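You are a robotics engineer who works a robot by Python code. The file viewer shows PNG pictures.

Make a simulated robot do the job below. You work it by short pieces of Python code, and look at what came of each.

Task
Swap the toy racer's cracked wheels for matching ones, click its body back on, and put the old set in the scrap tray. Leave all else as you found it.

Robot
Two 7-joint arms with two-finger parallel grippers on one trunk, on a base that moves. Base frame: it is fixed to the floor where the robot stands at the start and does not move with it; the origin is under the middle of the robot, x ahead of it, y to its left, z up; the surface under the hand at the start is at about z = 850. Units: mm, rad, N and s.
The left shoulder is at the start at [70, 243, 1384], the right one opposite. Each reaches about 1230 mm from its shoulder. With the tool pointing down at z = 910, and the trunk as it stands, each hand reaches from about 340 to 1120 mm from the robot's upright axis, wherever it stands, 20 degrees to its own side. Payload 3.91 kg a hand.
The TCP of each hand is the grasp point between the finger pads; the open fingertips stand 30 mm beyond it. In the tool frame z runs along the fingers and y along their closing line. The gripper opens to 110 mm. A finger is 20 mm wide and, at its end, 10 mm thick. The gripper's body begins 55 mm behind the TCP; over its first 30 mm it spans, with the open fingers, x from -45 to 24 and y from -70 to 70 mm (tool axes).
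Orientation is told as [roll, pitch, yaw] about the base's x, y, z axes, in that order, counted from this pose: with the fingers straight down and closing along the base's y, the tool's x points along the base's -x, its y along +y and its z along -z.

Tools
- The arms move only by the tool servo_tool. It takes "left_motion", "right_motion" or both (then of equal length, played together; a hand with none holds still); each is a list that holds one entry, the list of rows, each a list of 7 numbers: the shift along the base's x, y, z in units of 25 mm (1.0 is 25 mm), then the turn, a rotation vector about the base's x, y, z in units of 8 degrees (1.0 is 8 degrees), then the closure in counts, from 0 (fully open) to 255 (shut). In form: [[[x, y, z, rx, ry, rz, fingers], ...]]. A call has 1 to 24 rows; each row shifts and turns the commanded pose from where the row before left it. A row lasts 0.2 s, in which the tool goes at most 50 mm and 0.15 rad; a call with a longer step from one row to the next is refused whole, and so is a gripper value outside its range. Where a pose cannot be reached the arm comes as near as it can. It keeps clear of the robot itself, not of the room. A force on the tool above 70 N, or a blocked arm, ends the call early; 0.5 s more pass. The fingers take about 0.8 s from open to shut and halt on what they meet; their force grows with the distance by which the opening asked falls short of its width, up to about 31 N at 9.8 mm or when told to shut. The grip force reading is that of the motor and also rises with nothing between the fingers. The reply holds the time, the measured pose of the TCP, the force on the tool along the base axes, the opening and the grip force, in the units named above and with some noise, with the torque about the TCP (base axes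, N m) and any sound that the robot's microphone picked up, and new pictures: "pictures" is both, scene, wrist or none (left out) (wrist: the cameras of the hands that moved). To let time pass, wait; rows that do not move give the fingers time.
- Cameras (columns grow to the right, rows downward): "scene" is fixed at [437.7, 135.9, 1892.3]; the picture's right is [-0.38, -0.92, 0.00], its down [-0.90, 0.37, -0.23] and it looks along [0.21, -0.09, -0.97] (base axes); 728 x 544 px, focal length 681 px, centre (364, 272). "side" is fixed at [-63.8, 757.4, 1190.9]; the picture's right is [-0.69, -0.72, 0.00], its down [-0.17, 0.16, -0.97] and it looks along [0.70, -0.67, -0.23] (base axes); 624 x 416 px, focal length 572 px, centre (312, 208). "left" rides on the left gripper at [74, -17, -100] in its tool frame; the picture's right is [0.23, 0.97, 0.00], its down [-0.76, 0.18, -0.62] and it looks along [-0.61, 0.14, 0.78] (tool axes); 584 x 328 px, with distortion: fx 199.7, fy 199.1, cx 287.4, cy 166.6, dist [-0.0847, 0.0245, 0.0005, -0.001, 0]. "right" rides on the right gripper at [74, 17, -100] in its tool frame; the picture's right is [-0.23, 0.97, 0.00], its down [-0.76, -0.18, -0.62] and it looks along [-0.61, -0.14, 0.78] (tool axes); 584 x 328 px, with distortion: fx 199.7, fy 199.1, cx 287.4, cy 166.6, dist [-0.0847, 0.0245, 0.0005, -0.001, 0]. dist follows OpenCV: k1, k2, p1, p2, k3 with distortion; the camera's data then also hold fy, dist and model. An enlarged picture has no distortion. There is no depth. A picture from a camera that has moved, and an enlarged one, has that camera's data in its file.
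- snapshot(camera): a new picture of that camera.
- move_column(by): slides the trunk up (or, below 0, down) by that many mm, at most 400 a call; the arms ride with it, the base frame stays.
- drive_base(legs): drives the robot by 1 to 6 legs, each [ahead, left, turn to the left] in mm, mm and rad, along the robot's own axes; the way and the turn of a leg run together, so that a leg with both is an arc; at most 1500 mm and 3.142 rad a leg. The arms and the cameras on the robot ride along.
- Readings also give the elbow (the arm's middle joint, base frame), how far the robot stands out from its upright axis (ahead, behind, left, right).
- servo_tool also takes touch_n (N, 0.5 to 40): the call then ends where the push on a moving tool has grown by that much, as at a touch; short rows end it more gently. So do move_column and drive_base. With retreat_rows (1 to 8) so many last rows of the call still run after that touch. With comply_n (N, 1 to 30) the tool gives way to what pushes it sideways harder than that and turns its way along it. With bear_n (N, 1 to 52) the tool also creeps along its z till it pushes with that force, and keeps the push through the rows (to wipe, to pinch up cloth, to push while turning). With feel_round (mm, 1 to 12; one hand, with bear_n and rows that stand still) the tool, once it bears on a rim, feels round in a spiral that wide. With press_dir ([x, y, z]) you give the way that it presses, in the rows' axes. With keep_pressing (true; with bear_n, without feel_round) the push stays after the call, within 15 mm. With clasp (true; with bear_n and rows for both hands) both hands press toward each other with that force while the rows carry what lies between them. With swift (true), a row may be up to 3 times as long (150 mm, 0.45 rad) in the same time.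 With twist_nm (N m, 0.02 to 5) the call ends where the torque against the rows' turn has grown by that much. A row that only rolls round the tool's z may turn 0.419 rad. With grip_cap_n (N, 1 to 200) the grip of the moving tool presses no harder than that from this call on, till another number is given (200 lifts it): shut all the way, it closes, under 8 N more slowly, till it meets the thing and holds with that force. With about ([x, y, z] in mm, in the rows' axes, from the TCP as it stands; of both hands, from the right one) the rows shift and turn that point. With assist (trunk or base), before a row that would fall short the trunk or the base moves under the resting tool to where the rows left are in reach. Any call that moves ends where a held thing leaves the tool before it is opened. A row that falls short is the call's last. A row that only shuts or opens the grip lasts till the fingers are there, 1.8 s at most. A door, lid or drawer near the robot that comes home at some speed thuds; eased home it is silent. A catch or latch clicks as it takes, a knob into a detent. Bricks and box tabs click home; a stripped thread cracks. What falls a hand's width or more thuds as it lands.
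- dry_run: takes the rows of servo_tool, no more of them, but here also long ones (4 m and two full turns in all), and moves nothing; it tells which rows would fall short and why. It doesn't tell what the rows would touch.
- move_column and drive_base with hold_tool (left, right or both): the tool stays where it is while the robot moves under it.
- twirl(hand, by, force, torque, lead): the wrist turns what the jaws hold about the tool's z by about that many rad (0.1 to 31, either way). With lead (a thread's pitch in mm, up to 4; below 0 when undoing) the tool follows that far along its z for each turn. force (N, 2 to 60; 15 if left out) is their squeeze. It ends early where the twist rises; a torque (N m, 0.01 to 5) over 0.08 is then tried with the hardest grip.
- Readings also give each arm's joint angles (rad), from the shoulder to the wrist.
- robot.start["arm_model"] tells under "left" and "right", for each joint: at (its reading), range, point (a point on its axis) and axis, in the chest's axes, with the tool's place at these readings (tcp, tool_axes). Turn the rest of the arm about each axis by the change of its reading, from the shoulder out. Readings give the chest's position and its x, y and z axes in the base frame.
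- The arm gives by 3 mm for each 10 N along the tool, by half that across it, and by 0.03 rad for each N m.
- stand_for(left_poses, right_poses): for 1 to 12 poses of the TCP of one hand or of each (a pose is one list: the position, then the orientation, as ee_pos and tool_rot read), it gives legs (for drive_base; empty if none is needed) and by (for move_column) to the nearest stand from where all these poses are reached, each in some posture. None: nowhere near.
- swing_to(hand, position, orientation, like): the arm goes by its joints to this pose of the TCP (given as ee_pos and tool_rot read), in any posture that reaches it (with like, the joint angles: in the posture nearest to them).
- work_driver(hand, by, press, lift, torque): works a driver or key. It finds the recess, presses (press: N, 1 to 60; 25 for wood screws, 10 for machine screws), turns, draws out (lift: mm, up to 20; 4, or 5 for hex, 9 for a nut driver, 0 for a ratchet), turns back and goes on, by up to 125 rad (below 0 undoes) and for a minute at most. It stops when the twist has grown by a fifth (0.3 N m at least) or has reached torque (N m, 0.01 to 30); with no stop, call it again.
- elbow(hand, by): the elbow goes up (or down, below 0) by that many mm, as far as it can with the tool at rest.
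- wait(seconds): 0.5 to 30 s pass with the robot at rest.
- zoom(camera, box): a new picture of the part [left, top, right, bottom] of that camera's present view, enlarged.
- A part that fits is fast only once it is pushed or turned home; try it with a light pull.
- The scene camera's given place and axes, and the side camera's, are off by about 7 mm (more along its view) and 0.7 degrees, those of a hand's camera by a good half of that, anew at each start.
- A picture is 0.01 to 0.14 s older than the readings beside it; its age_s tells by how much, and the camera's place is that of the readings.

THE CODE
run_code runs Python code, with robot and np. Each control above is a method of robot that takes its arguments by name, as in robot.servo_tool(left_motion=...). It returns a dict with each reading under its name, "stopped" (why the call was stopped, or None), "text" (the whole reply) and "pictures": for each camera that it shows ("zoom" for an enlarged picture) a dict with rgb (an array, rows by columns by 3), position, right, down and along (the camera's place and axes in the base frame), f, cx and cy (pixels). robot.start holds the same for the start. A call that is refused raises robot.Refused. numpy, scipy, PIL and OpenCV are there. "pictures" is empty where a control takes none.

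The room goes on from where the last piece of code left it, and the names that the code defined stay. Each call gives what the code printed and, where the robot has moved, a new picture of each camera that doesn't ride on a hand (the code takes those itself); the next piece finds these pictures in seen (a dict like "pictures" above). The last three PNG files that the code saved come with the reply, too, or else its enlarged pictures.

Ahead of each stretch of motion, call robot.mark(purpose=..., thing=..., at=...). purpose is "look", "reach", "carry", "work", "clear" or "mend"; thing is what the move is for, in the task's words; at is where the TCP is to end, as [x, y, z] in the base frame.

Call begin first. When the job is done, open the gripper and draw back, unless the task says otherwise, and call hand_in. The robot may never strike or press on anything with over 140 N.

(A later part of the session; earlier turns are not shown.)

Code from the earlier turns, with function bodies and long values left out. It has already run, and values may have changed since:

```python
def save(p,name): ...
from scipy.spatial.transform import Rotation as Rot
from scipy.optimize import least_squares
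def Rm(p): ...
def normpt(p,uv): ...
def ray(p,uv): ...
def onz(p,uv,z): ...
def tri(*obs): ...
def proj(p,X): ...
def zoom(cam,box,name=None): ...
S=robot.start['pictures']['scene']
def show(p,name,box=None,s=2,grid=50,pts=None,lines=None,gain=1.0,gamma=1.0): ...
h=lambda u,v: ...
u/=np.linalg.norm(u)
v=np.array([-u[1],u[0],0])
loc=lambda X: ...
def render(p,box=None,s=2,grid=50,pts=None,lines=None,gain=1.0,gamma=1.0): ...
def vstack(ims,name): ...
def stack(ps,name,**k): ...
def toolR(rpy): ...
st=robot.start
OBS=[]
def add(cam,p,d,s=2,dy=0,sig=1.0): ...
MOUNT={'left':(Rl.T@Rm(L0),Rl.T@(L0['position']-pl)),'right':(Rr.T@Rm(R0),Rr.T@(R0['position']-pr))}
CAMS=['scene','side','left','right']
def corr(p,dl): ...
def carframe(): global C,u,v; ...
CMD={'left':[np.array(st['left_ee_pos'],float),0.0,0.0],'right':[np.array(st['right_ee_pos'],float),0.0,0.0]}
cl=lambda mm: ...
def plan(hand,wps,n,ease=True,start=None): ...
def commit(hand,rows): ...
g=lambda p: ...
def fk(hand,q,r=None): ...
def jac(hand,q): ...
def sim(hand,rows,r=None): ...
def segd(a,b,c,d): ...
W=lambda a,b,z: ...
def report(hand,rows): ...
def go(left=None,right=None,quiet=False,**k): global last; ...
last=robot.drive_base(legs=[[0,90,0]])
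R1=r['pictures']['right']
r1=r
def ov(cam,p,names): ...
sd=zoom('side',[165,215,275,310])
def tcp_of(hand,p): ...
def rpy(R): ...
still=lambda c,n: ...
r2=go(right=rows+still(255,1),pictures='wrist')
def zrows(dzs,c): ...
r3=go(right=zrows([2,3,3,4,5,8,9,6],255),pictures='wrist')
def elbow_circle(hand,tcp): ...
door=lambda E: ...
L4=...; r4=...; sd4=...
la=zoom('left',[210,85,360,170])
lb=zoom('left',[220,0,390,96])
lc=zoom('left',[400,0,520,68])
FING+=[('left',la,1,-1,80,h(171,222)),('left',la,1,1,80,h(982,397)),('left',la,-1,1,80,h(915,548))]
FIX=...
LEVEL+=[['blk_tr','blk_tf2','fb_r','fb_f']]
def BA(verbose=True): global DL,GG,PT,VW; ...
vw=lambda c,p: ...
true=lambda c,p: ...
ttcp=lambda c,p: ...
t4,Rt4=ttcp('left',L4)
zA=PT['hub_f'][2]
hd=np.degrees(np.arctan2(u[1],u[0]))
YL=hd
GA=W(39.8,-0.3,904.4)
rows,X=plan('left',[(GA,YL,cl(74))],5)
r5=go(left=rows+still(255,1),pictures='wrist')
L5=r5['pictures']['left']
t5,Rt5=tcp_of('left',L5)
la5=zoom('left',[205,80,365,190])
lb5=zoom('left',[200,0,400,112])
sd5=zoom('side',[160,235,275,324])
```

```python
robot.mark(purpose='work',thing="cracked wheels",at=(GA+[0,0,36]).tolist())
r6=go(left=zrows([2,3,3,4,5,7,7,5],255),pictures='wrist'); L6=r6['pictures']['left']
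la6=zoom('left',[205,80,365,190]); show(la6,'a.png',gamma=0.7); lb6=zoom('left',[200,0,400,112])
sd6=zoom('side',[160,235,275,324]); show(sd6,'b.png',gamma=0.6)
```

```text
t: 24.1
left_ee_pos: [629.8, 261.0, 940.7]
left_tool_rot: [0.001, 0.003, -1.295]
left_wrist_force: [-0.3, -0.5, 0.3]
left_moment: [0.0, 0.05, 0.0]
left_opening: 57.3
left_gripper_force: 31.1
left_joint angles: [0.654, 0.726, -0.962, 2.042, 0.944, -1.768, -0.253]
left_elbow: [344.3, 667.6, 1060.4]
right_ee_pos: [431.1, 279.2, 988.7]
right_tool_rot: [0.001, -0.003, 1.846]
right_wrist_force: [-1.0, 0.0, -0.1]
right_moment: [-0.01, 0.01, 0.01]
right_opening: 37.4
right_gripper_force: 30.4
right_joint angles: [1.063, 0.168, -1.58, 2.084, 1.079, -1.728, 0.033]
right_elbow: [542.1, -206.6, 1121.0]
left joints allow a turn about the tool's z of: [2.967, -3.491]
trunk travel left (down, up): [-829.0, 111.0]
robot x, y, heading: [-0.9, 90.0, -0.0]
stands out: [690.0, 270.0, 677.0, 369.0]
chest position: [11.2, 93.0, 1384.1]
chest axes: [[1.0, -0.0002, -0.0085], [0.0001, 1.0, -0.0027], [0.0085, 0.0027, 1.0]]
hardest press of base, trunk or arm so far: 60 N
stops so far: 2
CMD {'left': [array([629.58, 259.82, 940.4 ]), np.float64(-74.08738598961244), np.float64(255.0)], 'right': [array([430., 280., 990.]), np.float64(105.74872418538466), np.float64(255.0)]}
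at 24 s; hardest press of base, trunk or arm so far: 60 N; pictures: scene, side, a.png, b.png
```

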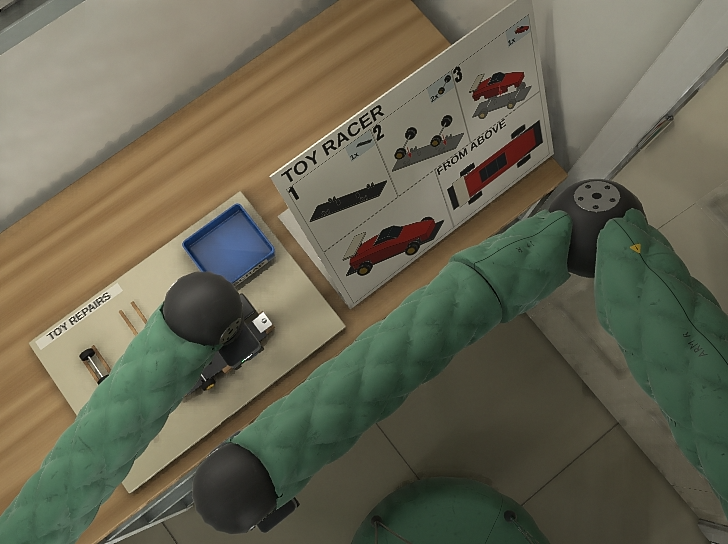

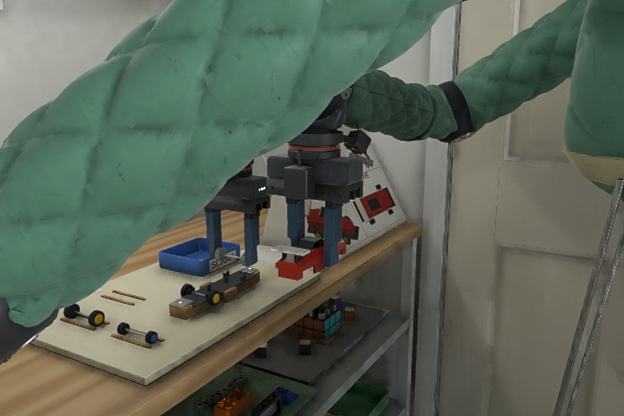

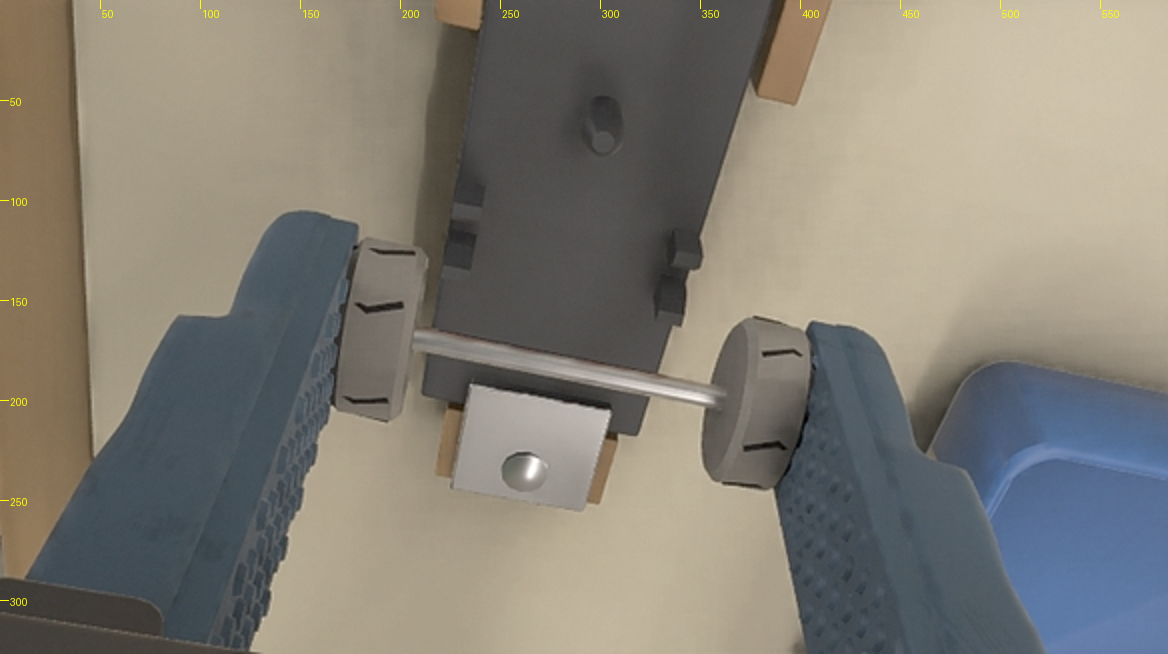

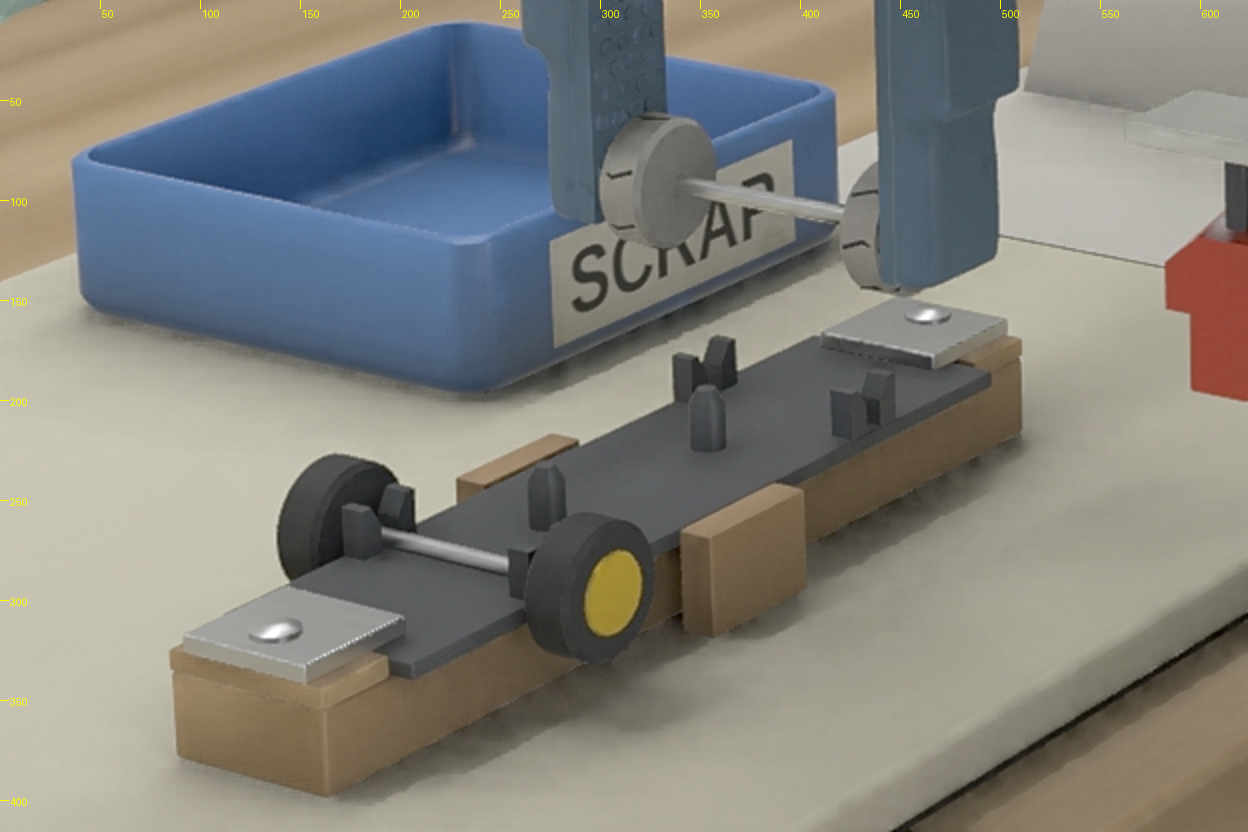

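```python
for k in('An','Af','Bn','Bf','Cn','Dn'): print(k,loc(PT[k]))
RC=loc(np.mean([PT[k] for k in('An','Af','Bn','Bf')],0)); print(RC)
GO=W(RC[0],RC[1],896.8)
rows,X=plan('left',[(W(RC[0]+10,RC[1]-13,934),YL,255),(W(RC[0],RC[1],912),YL,255),(GO,YL,255)],12)
print(np.array([loc(x) for x in X]))
robot.mark(purpose='carry',thing="cracked wheels (to the empty cradle until the body is back on)",at=GO.tolist())
r7=go(left=rows,pictures='wrist'); L7=r7['pictures']['left']; show(L7,'a.png',gamma=0.8)
la7=zoom('left',[205,80,365,190]); show(la7,'b.png',gamma=0.7)
```

```text
An [-63.93  86.16 864.72]
Af [-63.66 153.76 864.72]
Bn [-86.    86.02 864.72]
Bf [-85.77 153.78 864.73]
Cn [-148.78   66.14  864.73]
Dn [-170.79   66.01  864.73]
[-74.84 119.93 864.72]
[[ 39.8   -0.3  940.4 ]
 [ 34.9    4.3  940.4 ]
 [ 22.06  16.48 940.33]
 [  5.75  32.21 940.11]
 [ -9.68  47.42 939.69]
 [-23.71  61.63 939.05]
 [-36.39  74.88 938.13]
 [-47.79  87.25 936.92]
 [-57.98  98.79 935.39]
 [-67.17 109.83 932.44]
 [-74.54 119.53 915.5 ]
 [-74.84 119.93 902.13]
 [-74.84 119.93 896.8 ]]
t: 26.8
left_ee_pos: [712.3, 403.4, 898.0]
left_tool_rot: [0.001, 0.003, -1.295]
left_wrist_force: [0.0, 0.1, 0.5]
left_moment: [0.01, -0.02, 0.02]
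left_opening: 57.3
left_gripper_force: 30.4
left_joint angles: [0.651, 0.848, -0.904, 1.815, 0.998, -1.607, -0.539]
left_elbow: [317.7, 717.3, 1097.5]
right_ee_pos: [431.0, 279.1, 988.8]
right_tool_rot: [0.001, -0.003, 1.846]
right_wrist_force: [0.5, 1.2, -0.4]
right_moment: [0.0, 0.01, -0.01]
right_opening: 37.4
right_gripper_force: 30.6
right_joint angles: [1.063, 0.169, -1.58, 2.086, 1.079, -1.728, 0.033]
right_elbow: [542.1, -206.6, 1124.8]
left joints allow a turn about the tool's z of: [2.443, -4.014]
trunk travel left (down, up): [-829.0, 111.0]
robot x, y, heading: [-0.9, 90.0, -0.0]
stands out: [773.0, 270.0, 732.0, 369.0]
chest position: [11.2, 94.5, 1383.9]
chest axes: [[1.0, -0.0002, -0.0087], [0.0001, 1.0, -0.0034], [0.0087, 0.0034, 1.0]]
hardest press of base, trunk or arm so far: 60 N
stops so far: 2
CMD {'left': [array([713.78, 403.03, 896.8 ]), np.float64(-74.08738598961244), np.float64(255.0)], 'right': [array([430., 280., 990.]), np.float64(105.74872418538466), np.float64(255.0)]}
at 27 s; hardest press of base, trunk or arm so far: 60 N; pictures: scene, side, a.png, b.png
```

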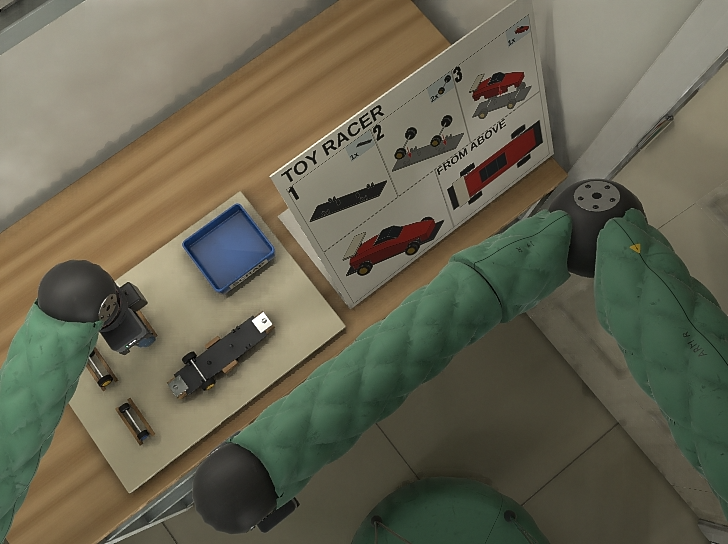

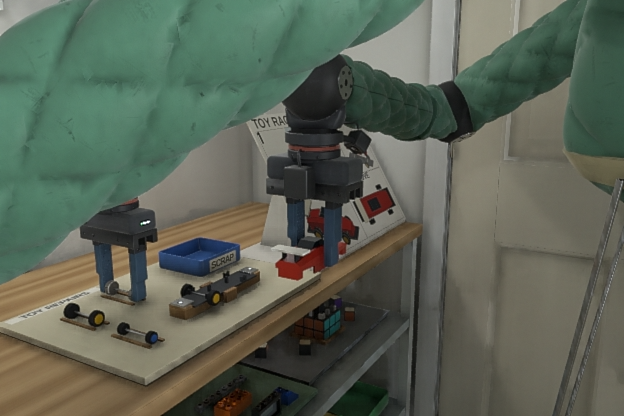

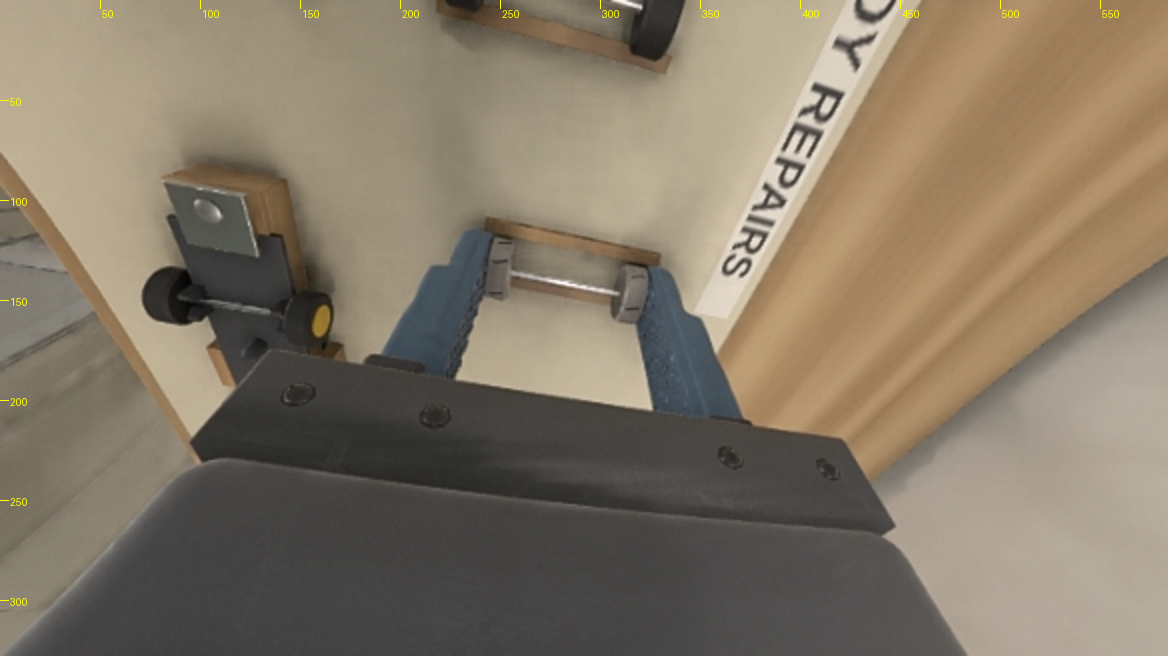

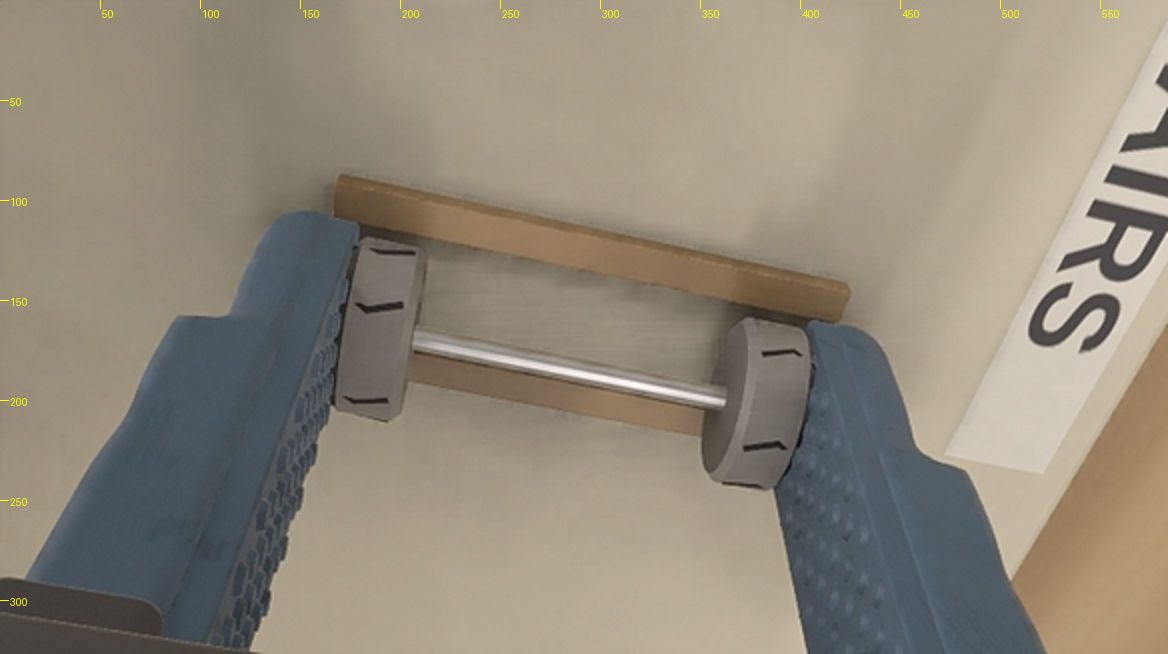

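```python
sd7=zoom('side',[55,265,159,334]); show(sd7,'a.png',gamma=0.7,pts=[proj(true('side',sd7),W(RC[0],RC[1]+20.3,873.3)),proj(true('side',sd7),PT['yax_f'])]+[proj(true('side',sd7),W(RC[0]-9.7,RC[1]+s*29.6,866.8)) for s in(1,-1)])
```

```text
at 27 s; hardest press of base, trunk or arm so far: 60 N; pictures: a.png
```

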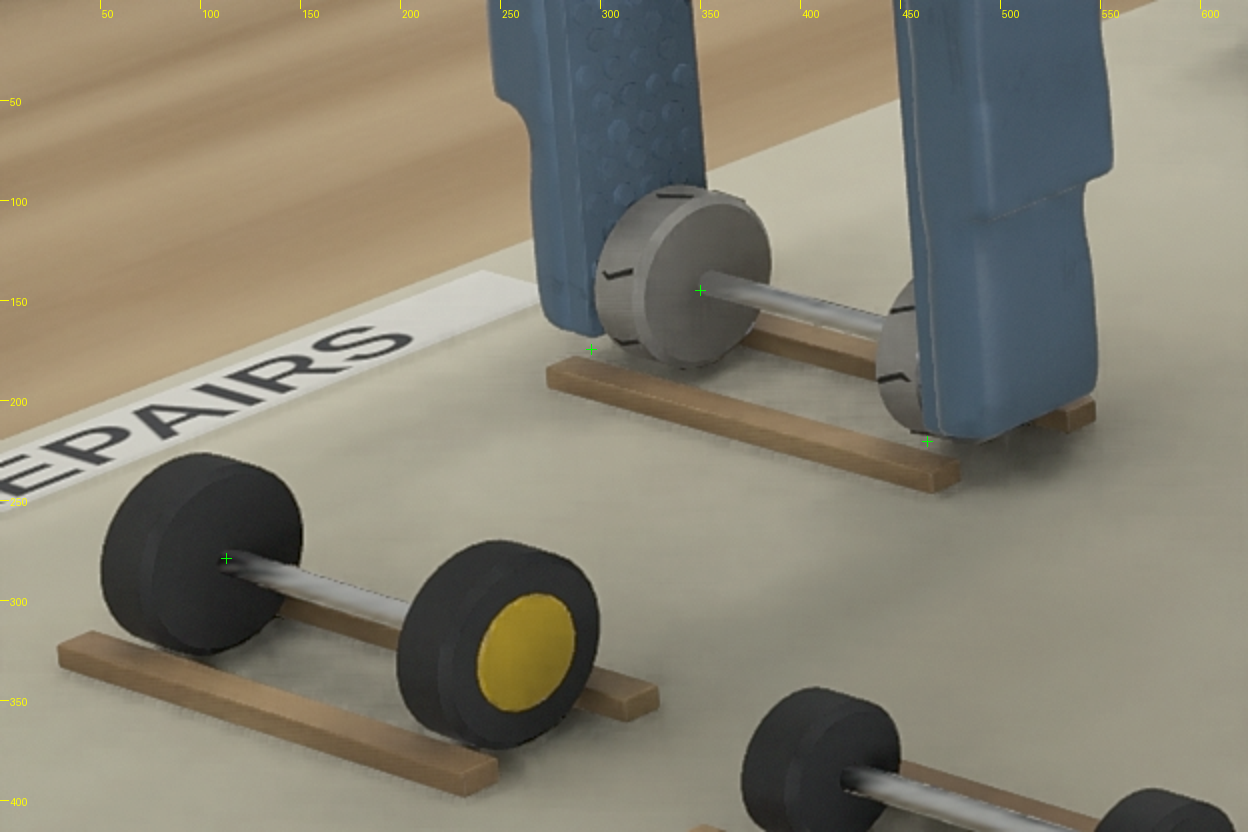

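```python
robot.mark(purpose='clear',thing="cracked wheels",at=(GO+[0,0,-1]).tolist())
go(left=zrows([-1.1],255)+still(cl(75),1),quiet=True); print(last['left_opening'],last['left_wrist_force'],last['stopped'])
GO=CMD['left'][0].copy()
GS=W(-160.3,99.9,896.0)
rows,X=plan('left',[(W(RC[0],RC[1],918),YL,cl(75)),(W(RC[0]-20,RC[1]-4,932),YL,cl(75)),(W(-142,103,932),YL,cl(75)),(W(-160.3,99.9,918),YL,cl(75)),(GS,YL,cl(75))],12)
robot.mark(purpose='reach',thing="matching wheels (yellow hubs)",at=GS.tolist())
r8=go(left=rows,pictures='wrist'); L8=r8['pictures']['left']
la8=zoom('left',[205,80,365,190]); show(la8,'a.png',gamma=0.7,pts=[h(415,339),h(724,398)])
sd8=zoom('side',[55,265,159,334]); show(sd8,'b.png',gamma=0.7)
```

```text
75.4 [-0.6, -0.3, 0.9] None
t: 30.5
left_ee_pos: [670.2, 480.7, 895.3]
left_tool_rot: [-0.001, 0.003, -1.295]
left_wrist_force: [0.1, 0.3, -0.6]
left_moment: [-0.01, 0.01, -0.02]
left_opening: 75.4
left_gripper_force: 0.1
left_joint angles: [0.567, 1.0, -0.859, 1.878, 1.049, -1.532, -0.595]
left_elbow: [261.6, 773.5, 1129.1]
right_ee_pos: [431.0, 279.3, 988.8]
right_tool_rot: [0.001, -0.003, 1.846]
right_wrist_force: [0.8, -0.6, -0.2]
right_moment: [-0.01, 0.0, 0.0]
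right_opening: 37.4
right_gripper_force: 30.5
right_joint angles: [1.063, 0.169, -1.58, 2.086, 1.079, -1.726, 0.031]
right_elbow: [541.3, -206.8, 1122.3]
left joints allow a turn about the tool's z of: [2.443, -4.014]
trunk travel left (down, up): [-829.0, 111.0]
robot x, y, heading: [-0.9, 90.0, -0.0]
stands out: [731.0, 270.0, 785.0, 369.0]
chest position: [11.1, 95.2, 1383.4]
chest axes: [[1.0, -0.0001, -0.0082], [0.0001, 1.0, -0.004], [0.0082, 0.004, 1.0]]
hardest press of base, trunk or arm so far: 60 N
stops so far: 2
CMD {'left': [array([671.08, 479.72, 896.  ]), np.float64(-74.08738598961244), np.float64(81.0)], 'right': [array([430., 280., 990.]), np.float64(105.74872418538466), np.float64(255.0)]}
at 30 s; hardest press of base, trunk or arm so far: 60 N; pictures: scene, side, a.png, b.png
```

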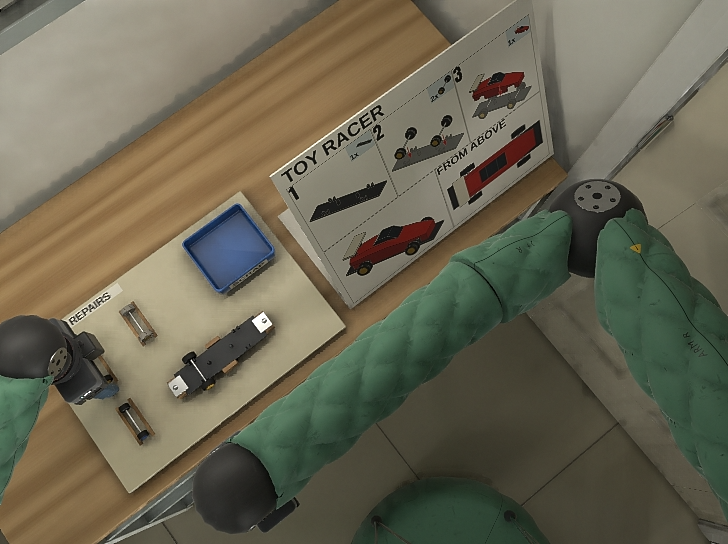

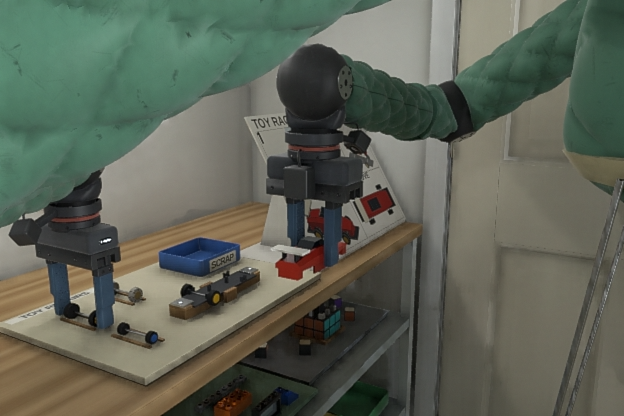

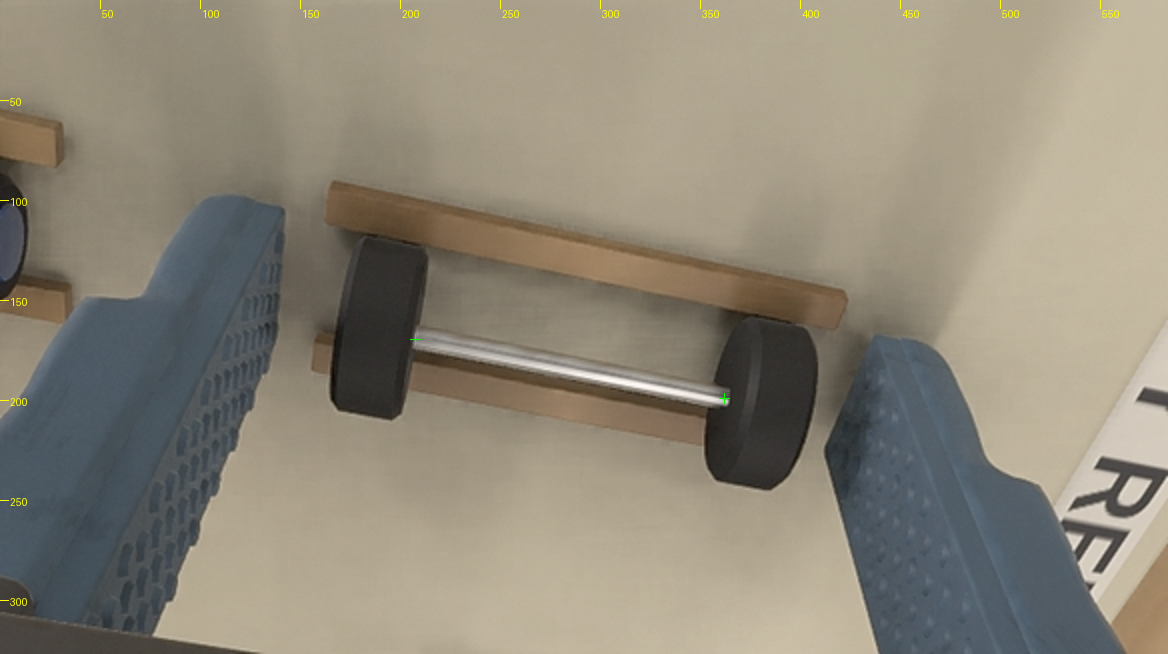

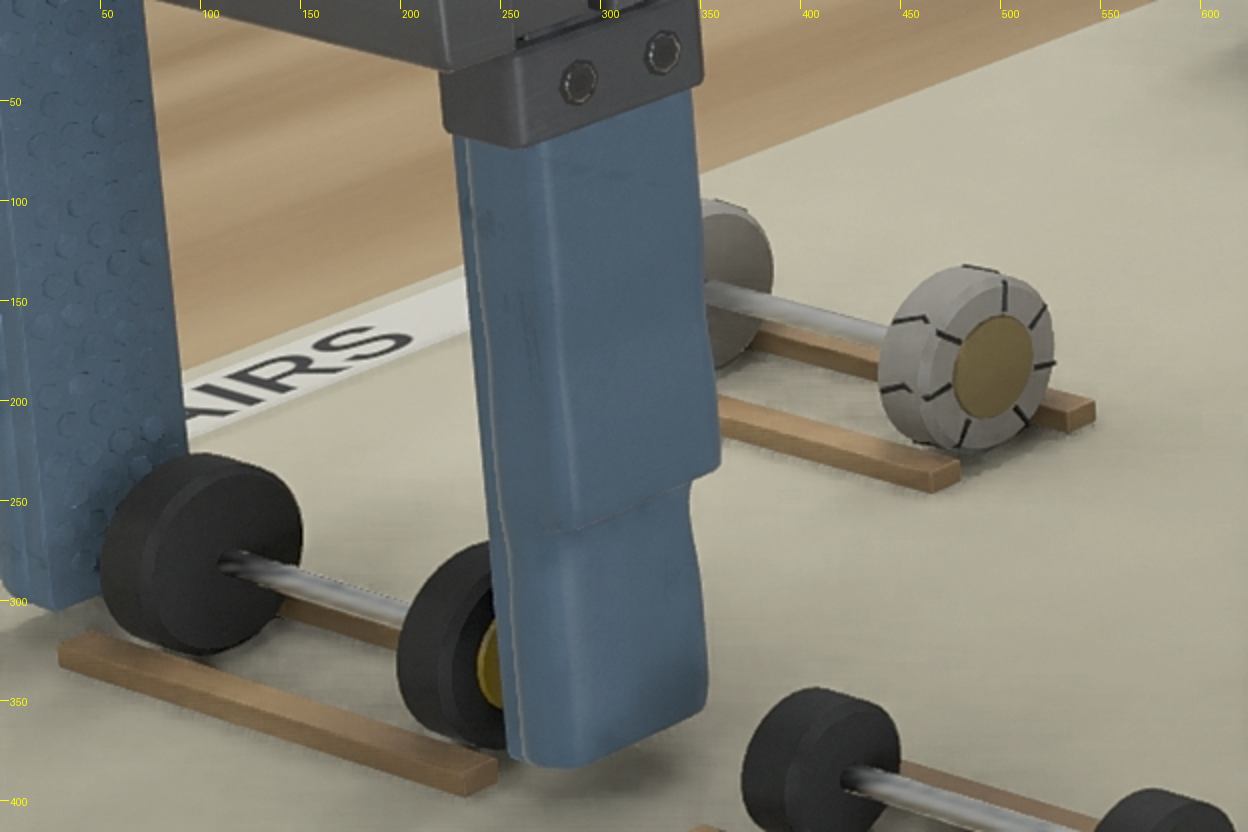

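```python
go(left=still(255,1),quiet=True); print(last['left_opening'],last['left_gripper_force'],last['left_wrist_force'],last['stopped'])
if 55<last['left_opening']<60:
    rows,X=plan('left',[(W(-160,99.8,915),YL,255),(W(-130,86,940),YL,255),(W(15,11,942),YL,255),(W(39.5,-0.2,927),YL,255),(W(39.8,-0.3,917),YL,255)],14)
    robot.mark(purpose='carry',thing="matching wheels",at=GA.tolist())
    r9=go(left=rows,pictures='wrist'); L9=r9['pictures']['left']
    la9=zoom('left',[205,80,365,190]); show(la9,'a.png',gamma=0.7,pts=[h(415,339),h(724,398)]); lb9=zoom('left',[200,0,400,112])
    sd9=zoom('side',[160,235,275,324]); show(sd9,'b.png',gamma=0.6)
    vstack([render(lb5,gamma=0.7),render(lb9,gamma=0.7)],'c.png')
```

```text
57.3 31.0 [0.6, 1.6, 2.5] None
t: 34.8
left_ee_pos: [629.8, 261.5, 917.9]
left_tool_rot: [-0.004, -0.001, -1.294]
left_wrist_force: [-0.5, -1.0, 0.9]
left_moment: [0.01, -0.03, 0.03]
left_opening: 57.3
left_gripper_force: 30.7
left_joint angles: [0.632, 0.723, -0.969, 2.016, 0.923, -1.738, -0.271]
left_elbow: [341.9, 667.2, 1054.6]
right_ee_pos: [431.0, 279.3, 988.7]
right_tool_rot: [0.001, -0.003, 1.846]
right_wrist_force: [0.0, -0.5, 0.0]
right_moment: [-0.02, -0.01, 0.0]
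right_opening: 37.4
right_gripper_force: 31.3
right_joint angles: [1.063, 0.168, -1.581, 2.084, 1.079, -1.728, 0.033]
right_elbow: [539.4, -202.9, 1122.4]
left joints allow a turn about the tool's z of: [2.967, -3.491]
trunk travel left (down, up): [-829.0, 111.0]
robot x, y, heading: [-0.9, 90.0, -0.0]
stands out: [690.0, 270.0, 675.0, 369.0]
chest position: [11.5, 93.2, 1384.9]
chest axes: [[1.0, -0.0003, -0.0084], [0.0003, 1.0, -0.0028], [0.0084, 0.0028, 1.0]]
hardest press of base, trunk or arm so far: 60 N
stops so far: 2
CMD {'left': [array([629.58, 259.82, 917.  ]), np.float64(-74.08738598961244), np.float64(255.0)], 'right': [array([430., 280., 990.]), np.float64(105.74872418538466), np.float64(255.0)]}
at 35 s; hardest press of base, trunk or arm so far: 60 N; pictures: scene, side, a.png, b.png, c.png
```

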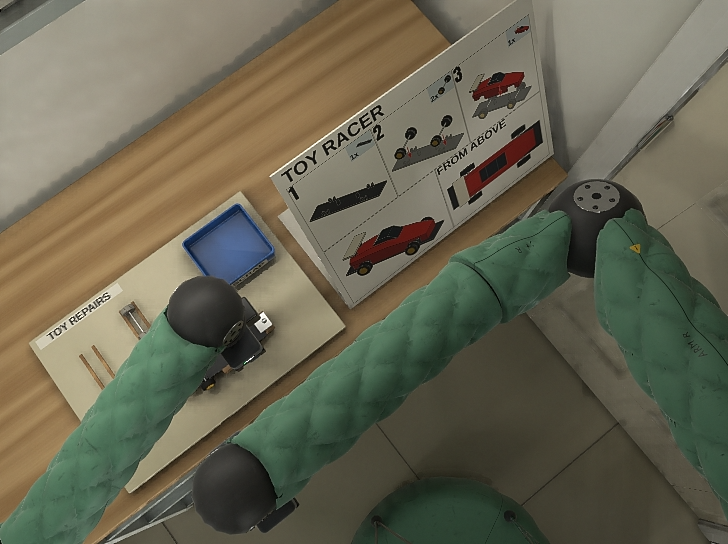

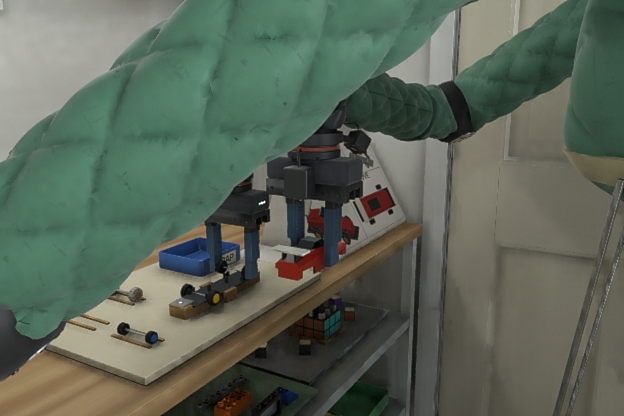

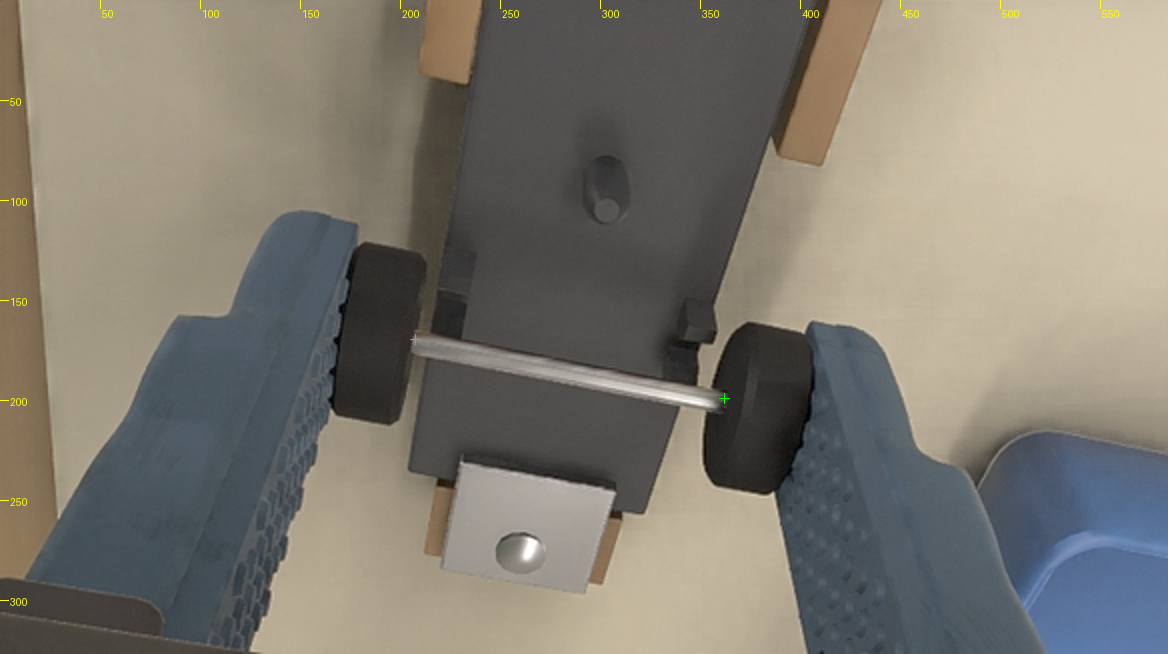

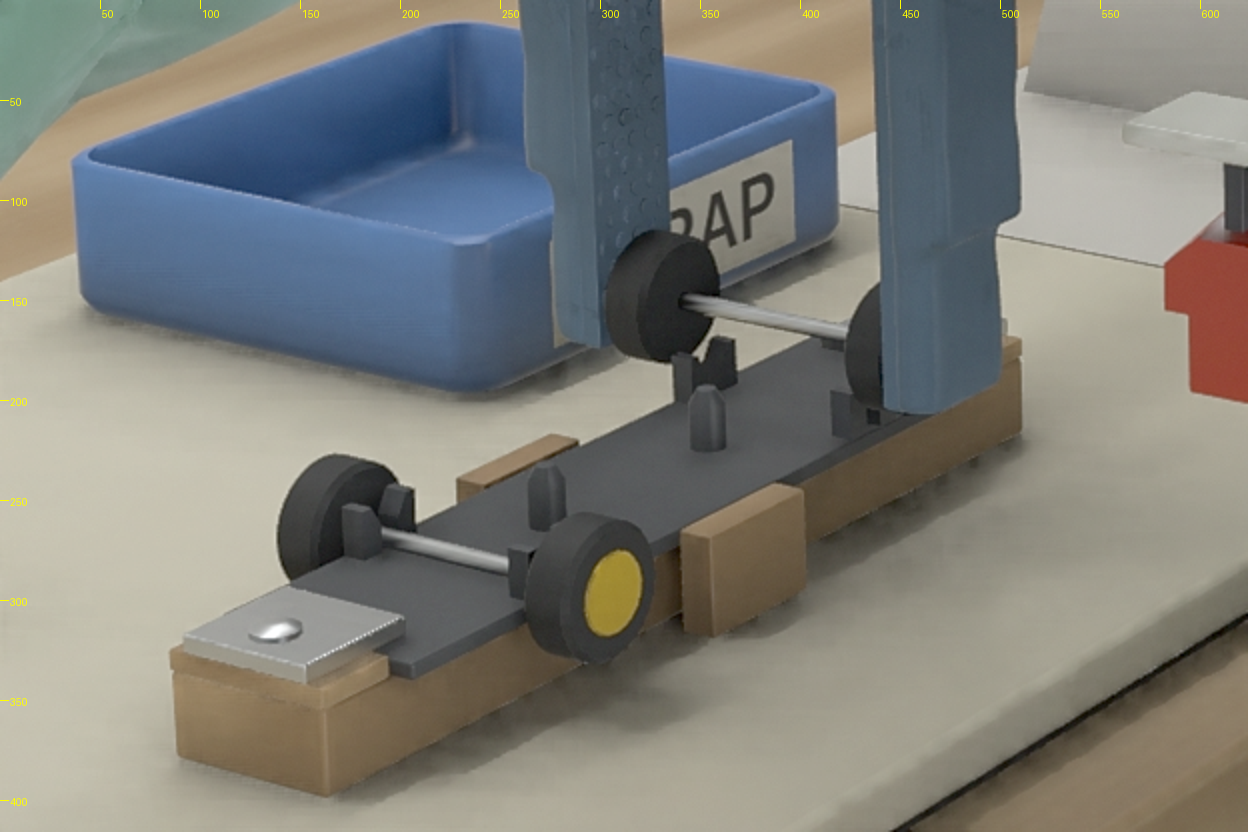

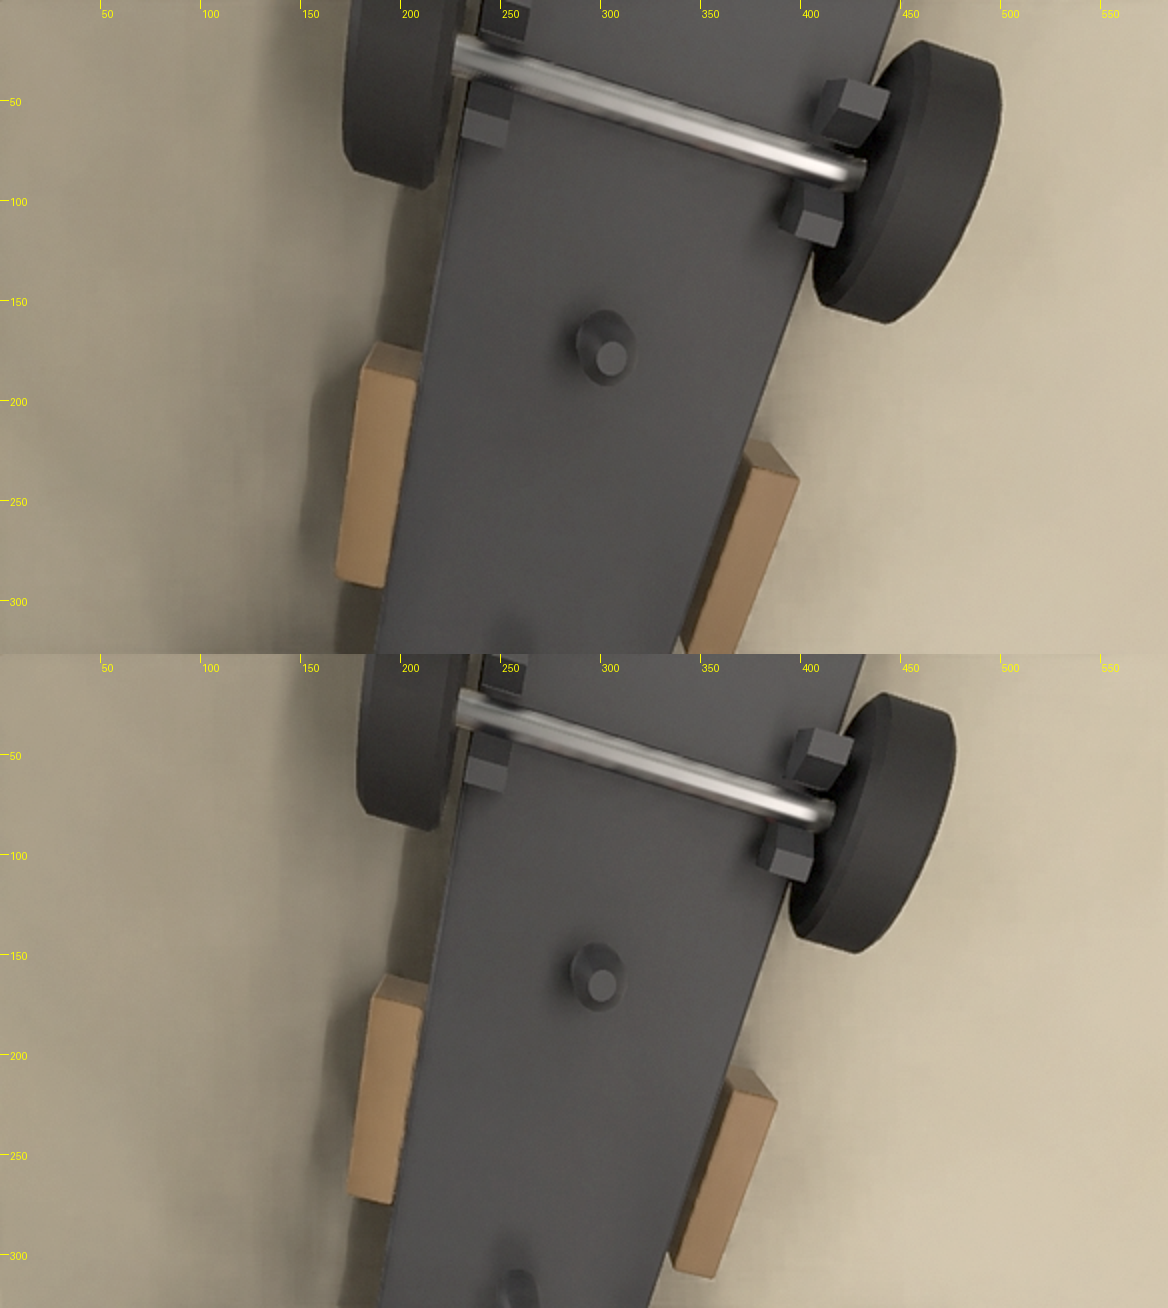

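```python
def pnp(cam,items,extra={}):
    """items: list of (pic, {name:(u,v) in 2x px}, dy)"""
    PP={**PT,**extra}
    def res(x):
        r=[]
        for p,d,dy in items:
            q=corr(p,DL[cam]+x)
            for k,uv in d.items(): r+=list(proj(q,PP[k])-np.array(h(uv[0],uv[1]-dy)))
        return np.r_[r,x/[1.5,1.5,1.5,.003,.003,.003]]
    s=least_squares(res,np.zeros(6),x_scale=[1,1,1,.003,.003,.003]); p=items[0][0]
    VW[(cam,)+tuple(np.round(p['position'],1))]=s.x; t,R=ttcp(cam,p); print('pnp rms %.2f'%np.sqrt((s.fun[:-6]**2).mean()),'tcp',loc(t),rpy(R)); return t,R
t5,Rt5=pnp('left',[(la5,{'fplate_nr':(454,518),'fplate_fr':(617,547),'fplate_nf':(433,628),'fscrew':(516,612),'blk_tf2':(407,117),'fb_f':(839,211)},0),(lb5,{'blk_tr':(361,367),'fb_r':(799,478)},0)])
t9,Rt9=pnp('left',[(la9,{'fplate_nr':(461,461),'fplate_fr':(616,489),'fplate_nf':(440,568),'fplate_ff':(585,593),'fscrew':(520,553),'blk_tf2':(419,75),'fb_f':(822,166)},0),(lb9,{'blk_tr':(371,997),'fb_r':(777,1101)},654)])
for q in [(415,339),(724,398)]: print('old axle seat',loc(onz(true('left',la5),h(*q),zA)))
print('post then/now',loc(onz(true('left',la5),h(607,262),889.2)),loc(onz(true('left',la9),h(606,210),889.2)))
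Xf,e=tri((true('left',la9),h(724,404)),(true('side',sd9),h(686,301))); print('new axle far end',loc(Xf),e,'near',loc(onz(true('left',la9),h(414,344),Xf[2])))
```

```text
pnp rms 0.75 tcp [ 38.39  -0.53 904.93] [ -0.07   0.28 -74.12]
pnp rms 0.72 tcp [ 38.66  -0.16 917.92] [ -0.37   0.05 -74.2 ]
old axle seat [ 39.59 -20.88 880.85]
old axle seat [ 39.19  19.82 880.85]
post then/now [ 19.86  -0.69 889.2 ] [ 19.69  -0.57 889.2 ]
new axle far end [ 40.14  20.12 894.41] [0.1, 0.1] near [ 40.41 -20.63 894.41]
at 35 s; hardest press of base, trunk or arm so far: 60 N; pictures: none, as the robot has not moved
```

```python
rows=zrows([-3,-4,-3,-2.5,-2,-2,-1.5,-1,-0.5],255); sh=(-0.9*u-0.2*v)/25
rows[0][0],rows[0][1]=float(sh[0]),float(sh[1])
robot.mark(purpose='work',thing="matching wheels",at=W(38,-0.4,904.4).tolist())
r10=go(left=rows,pictures='wrist'); L10=r10['pictures']['left']
la10=zoom('left',[205,80,365,190]); vstack([render(la10,gamma=0.7),render(la5,gamma=0.7)],'a.png')
sd10=zoom('side',[160,235,275,324]); vstack([render(sd10,box=[250,130,560,270],s=4,gamma=0.6),render(sd5,box=[250,130,560,270],s=4,gamma=0.6)],'b.png')
```

```text
t: 37.0
left_ee_pos: [629.9, 260.5, 899.4]
left_tool_rot: [-0.003, -0.001, -1.294]
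left_wrist_force: [-1.3, 2.0, 8.3]
left_moment: [0.04, -0.02, 0.03]
left_opening: 57.3
left_gripper_force: 30.9
left_joint angles: [0.618, 0.717, -0.981, 1.995, 0.901, -1.71, -0.281]
left_elbow: [333.3, 664.8, 1047.3]
right_ee_pos: [431.0, 279.2, 988.5]
right_tool_rot: [0.001, -0.003, 1.846]
right_wrist_force: [-0.1, -0.2, -1.5]
right_moment: [-0.01, -0.01, 0.01]
right_opening: 37.4
right_gripper_force: 31.3
right_joint angles: [1.063, 0.168, -1.58, 2.082, 1.079, -1.726, 0.031]
right_elbow: [539.4, -202.9, 1122.4]
left joints allow a turn about the tool's z of: [2.967, -3.665]
trunk travel left (down, up): [-829.0, 111.0]
robot x, y, heading: [-0.9, 90.0, -0.0]
stands out: [691.0, 270.0, 672.0, 370.0]
chest position: [10.6, 93.3, 1383.0]
chest axes: [[1.0, -0.0002, -0.0077], [0.0002, 1.0, -0.0026], [0.0077, 0.0026, 1.0]]
hardest press of base, trunk or arm so far: 60 N
stops so far: 2
CMD {'left': [array([629.14, 260.63, 897.5 ]), np.float64(-74.08738598961244), np.float64(255.0)], 'right': [array([430., 280., 990.]), np.float64(105.74872418538466), np.float64(255.0)]}
at 37 s; hardest press of base, trunk or arm so far: 60 N; pictures: scene, side, a.png, b.png
```

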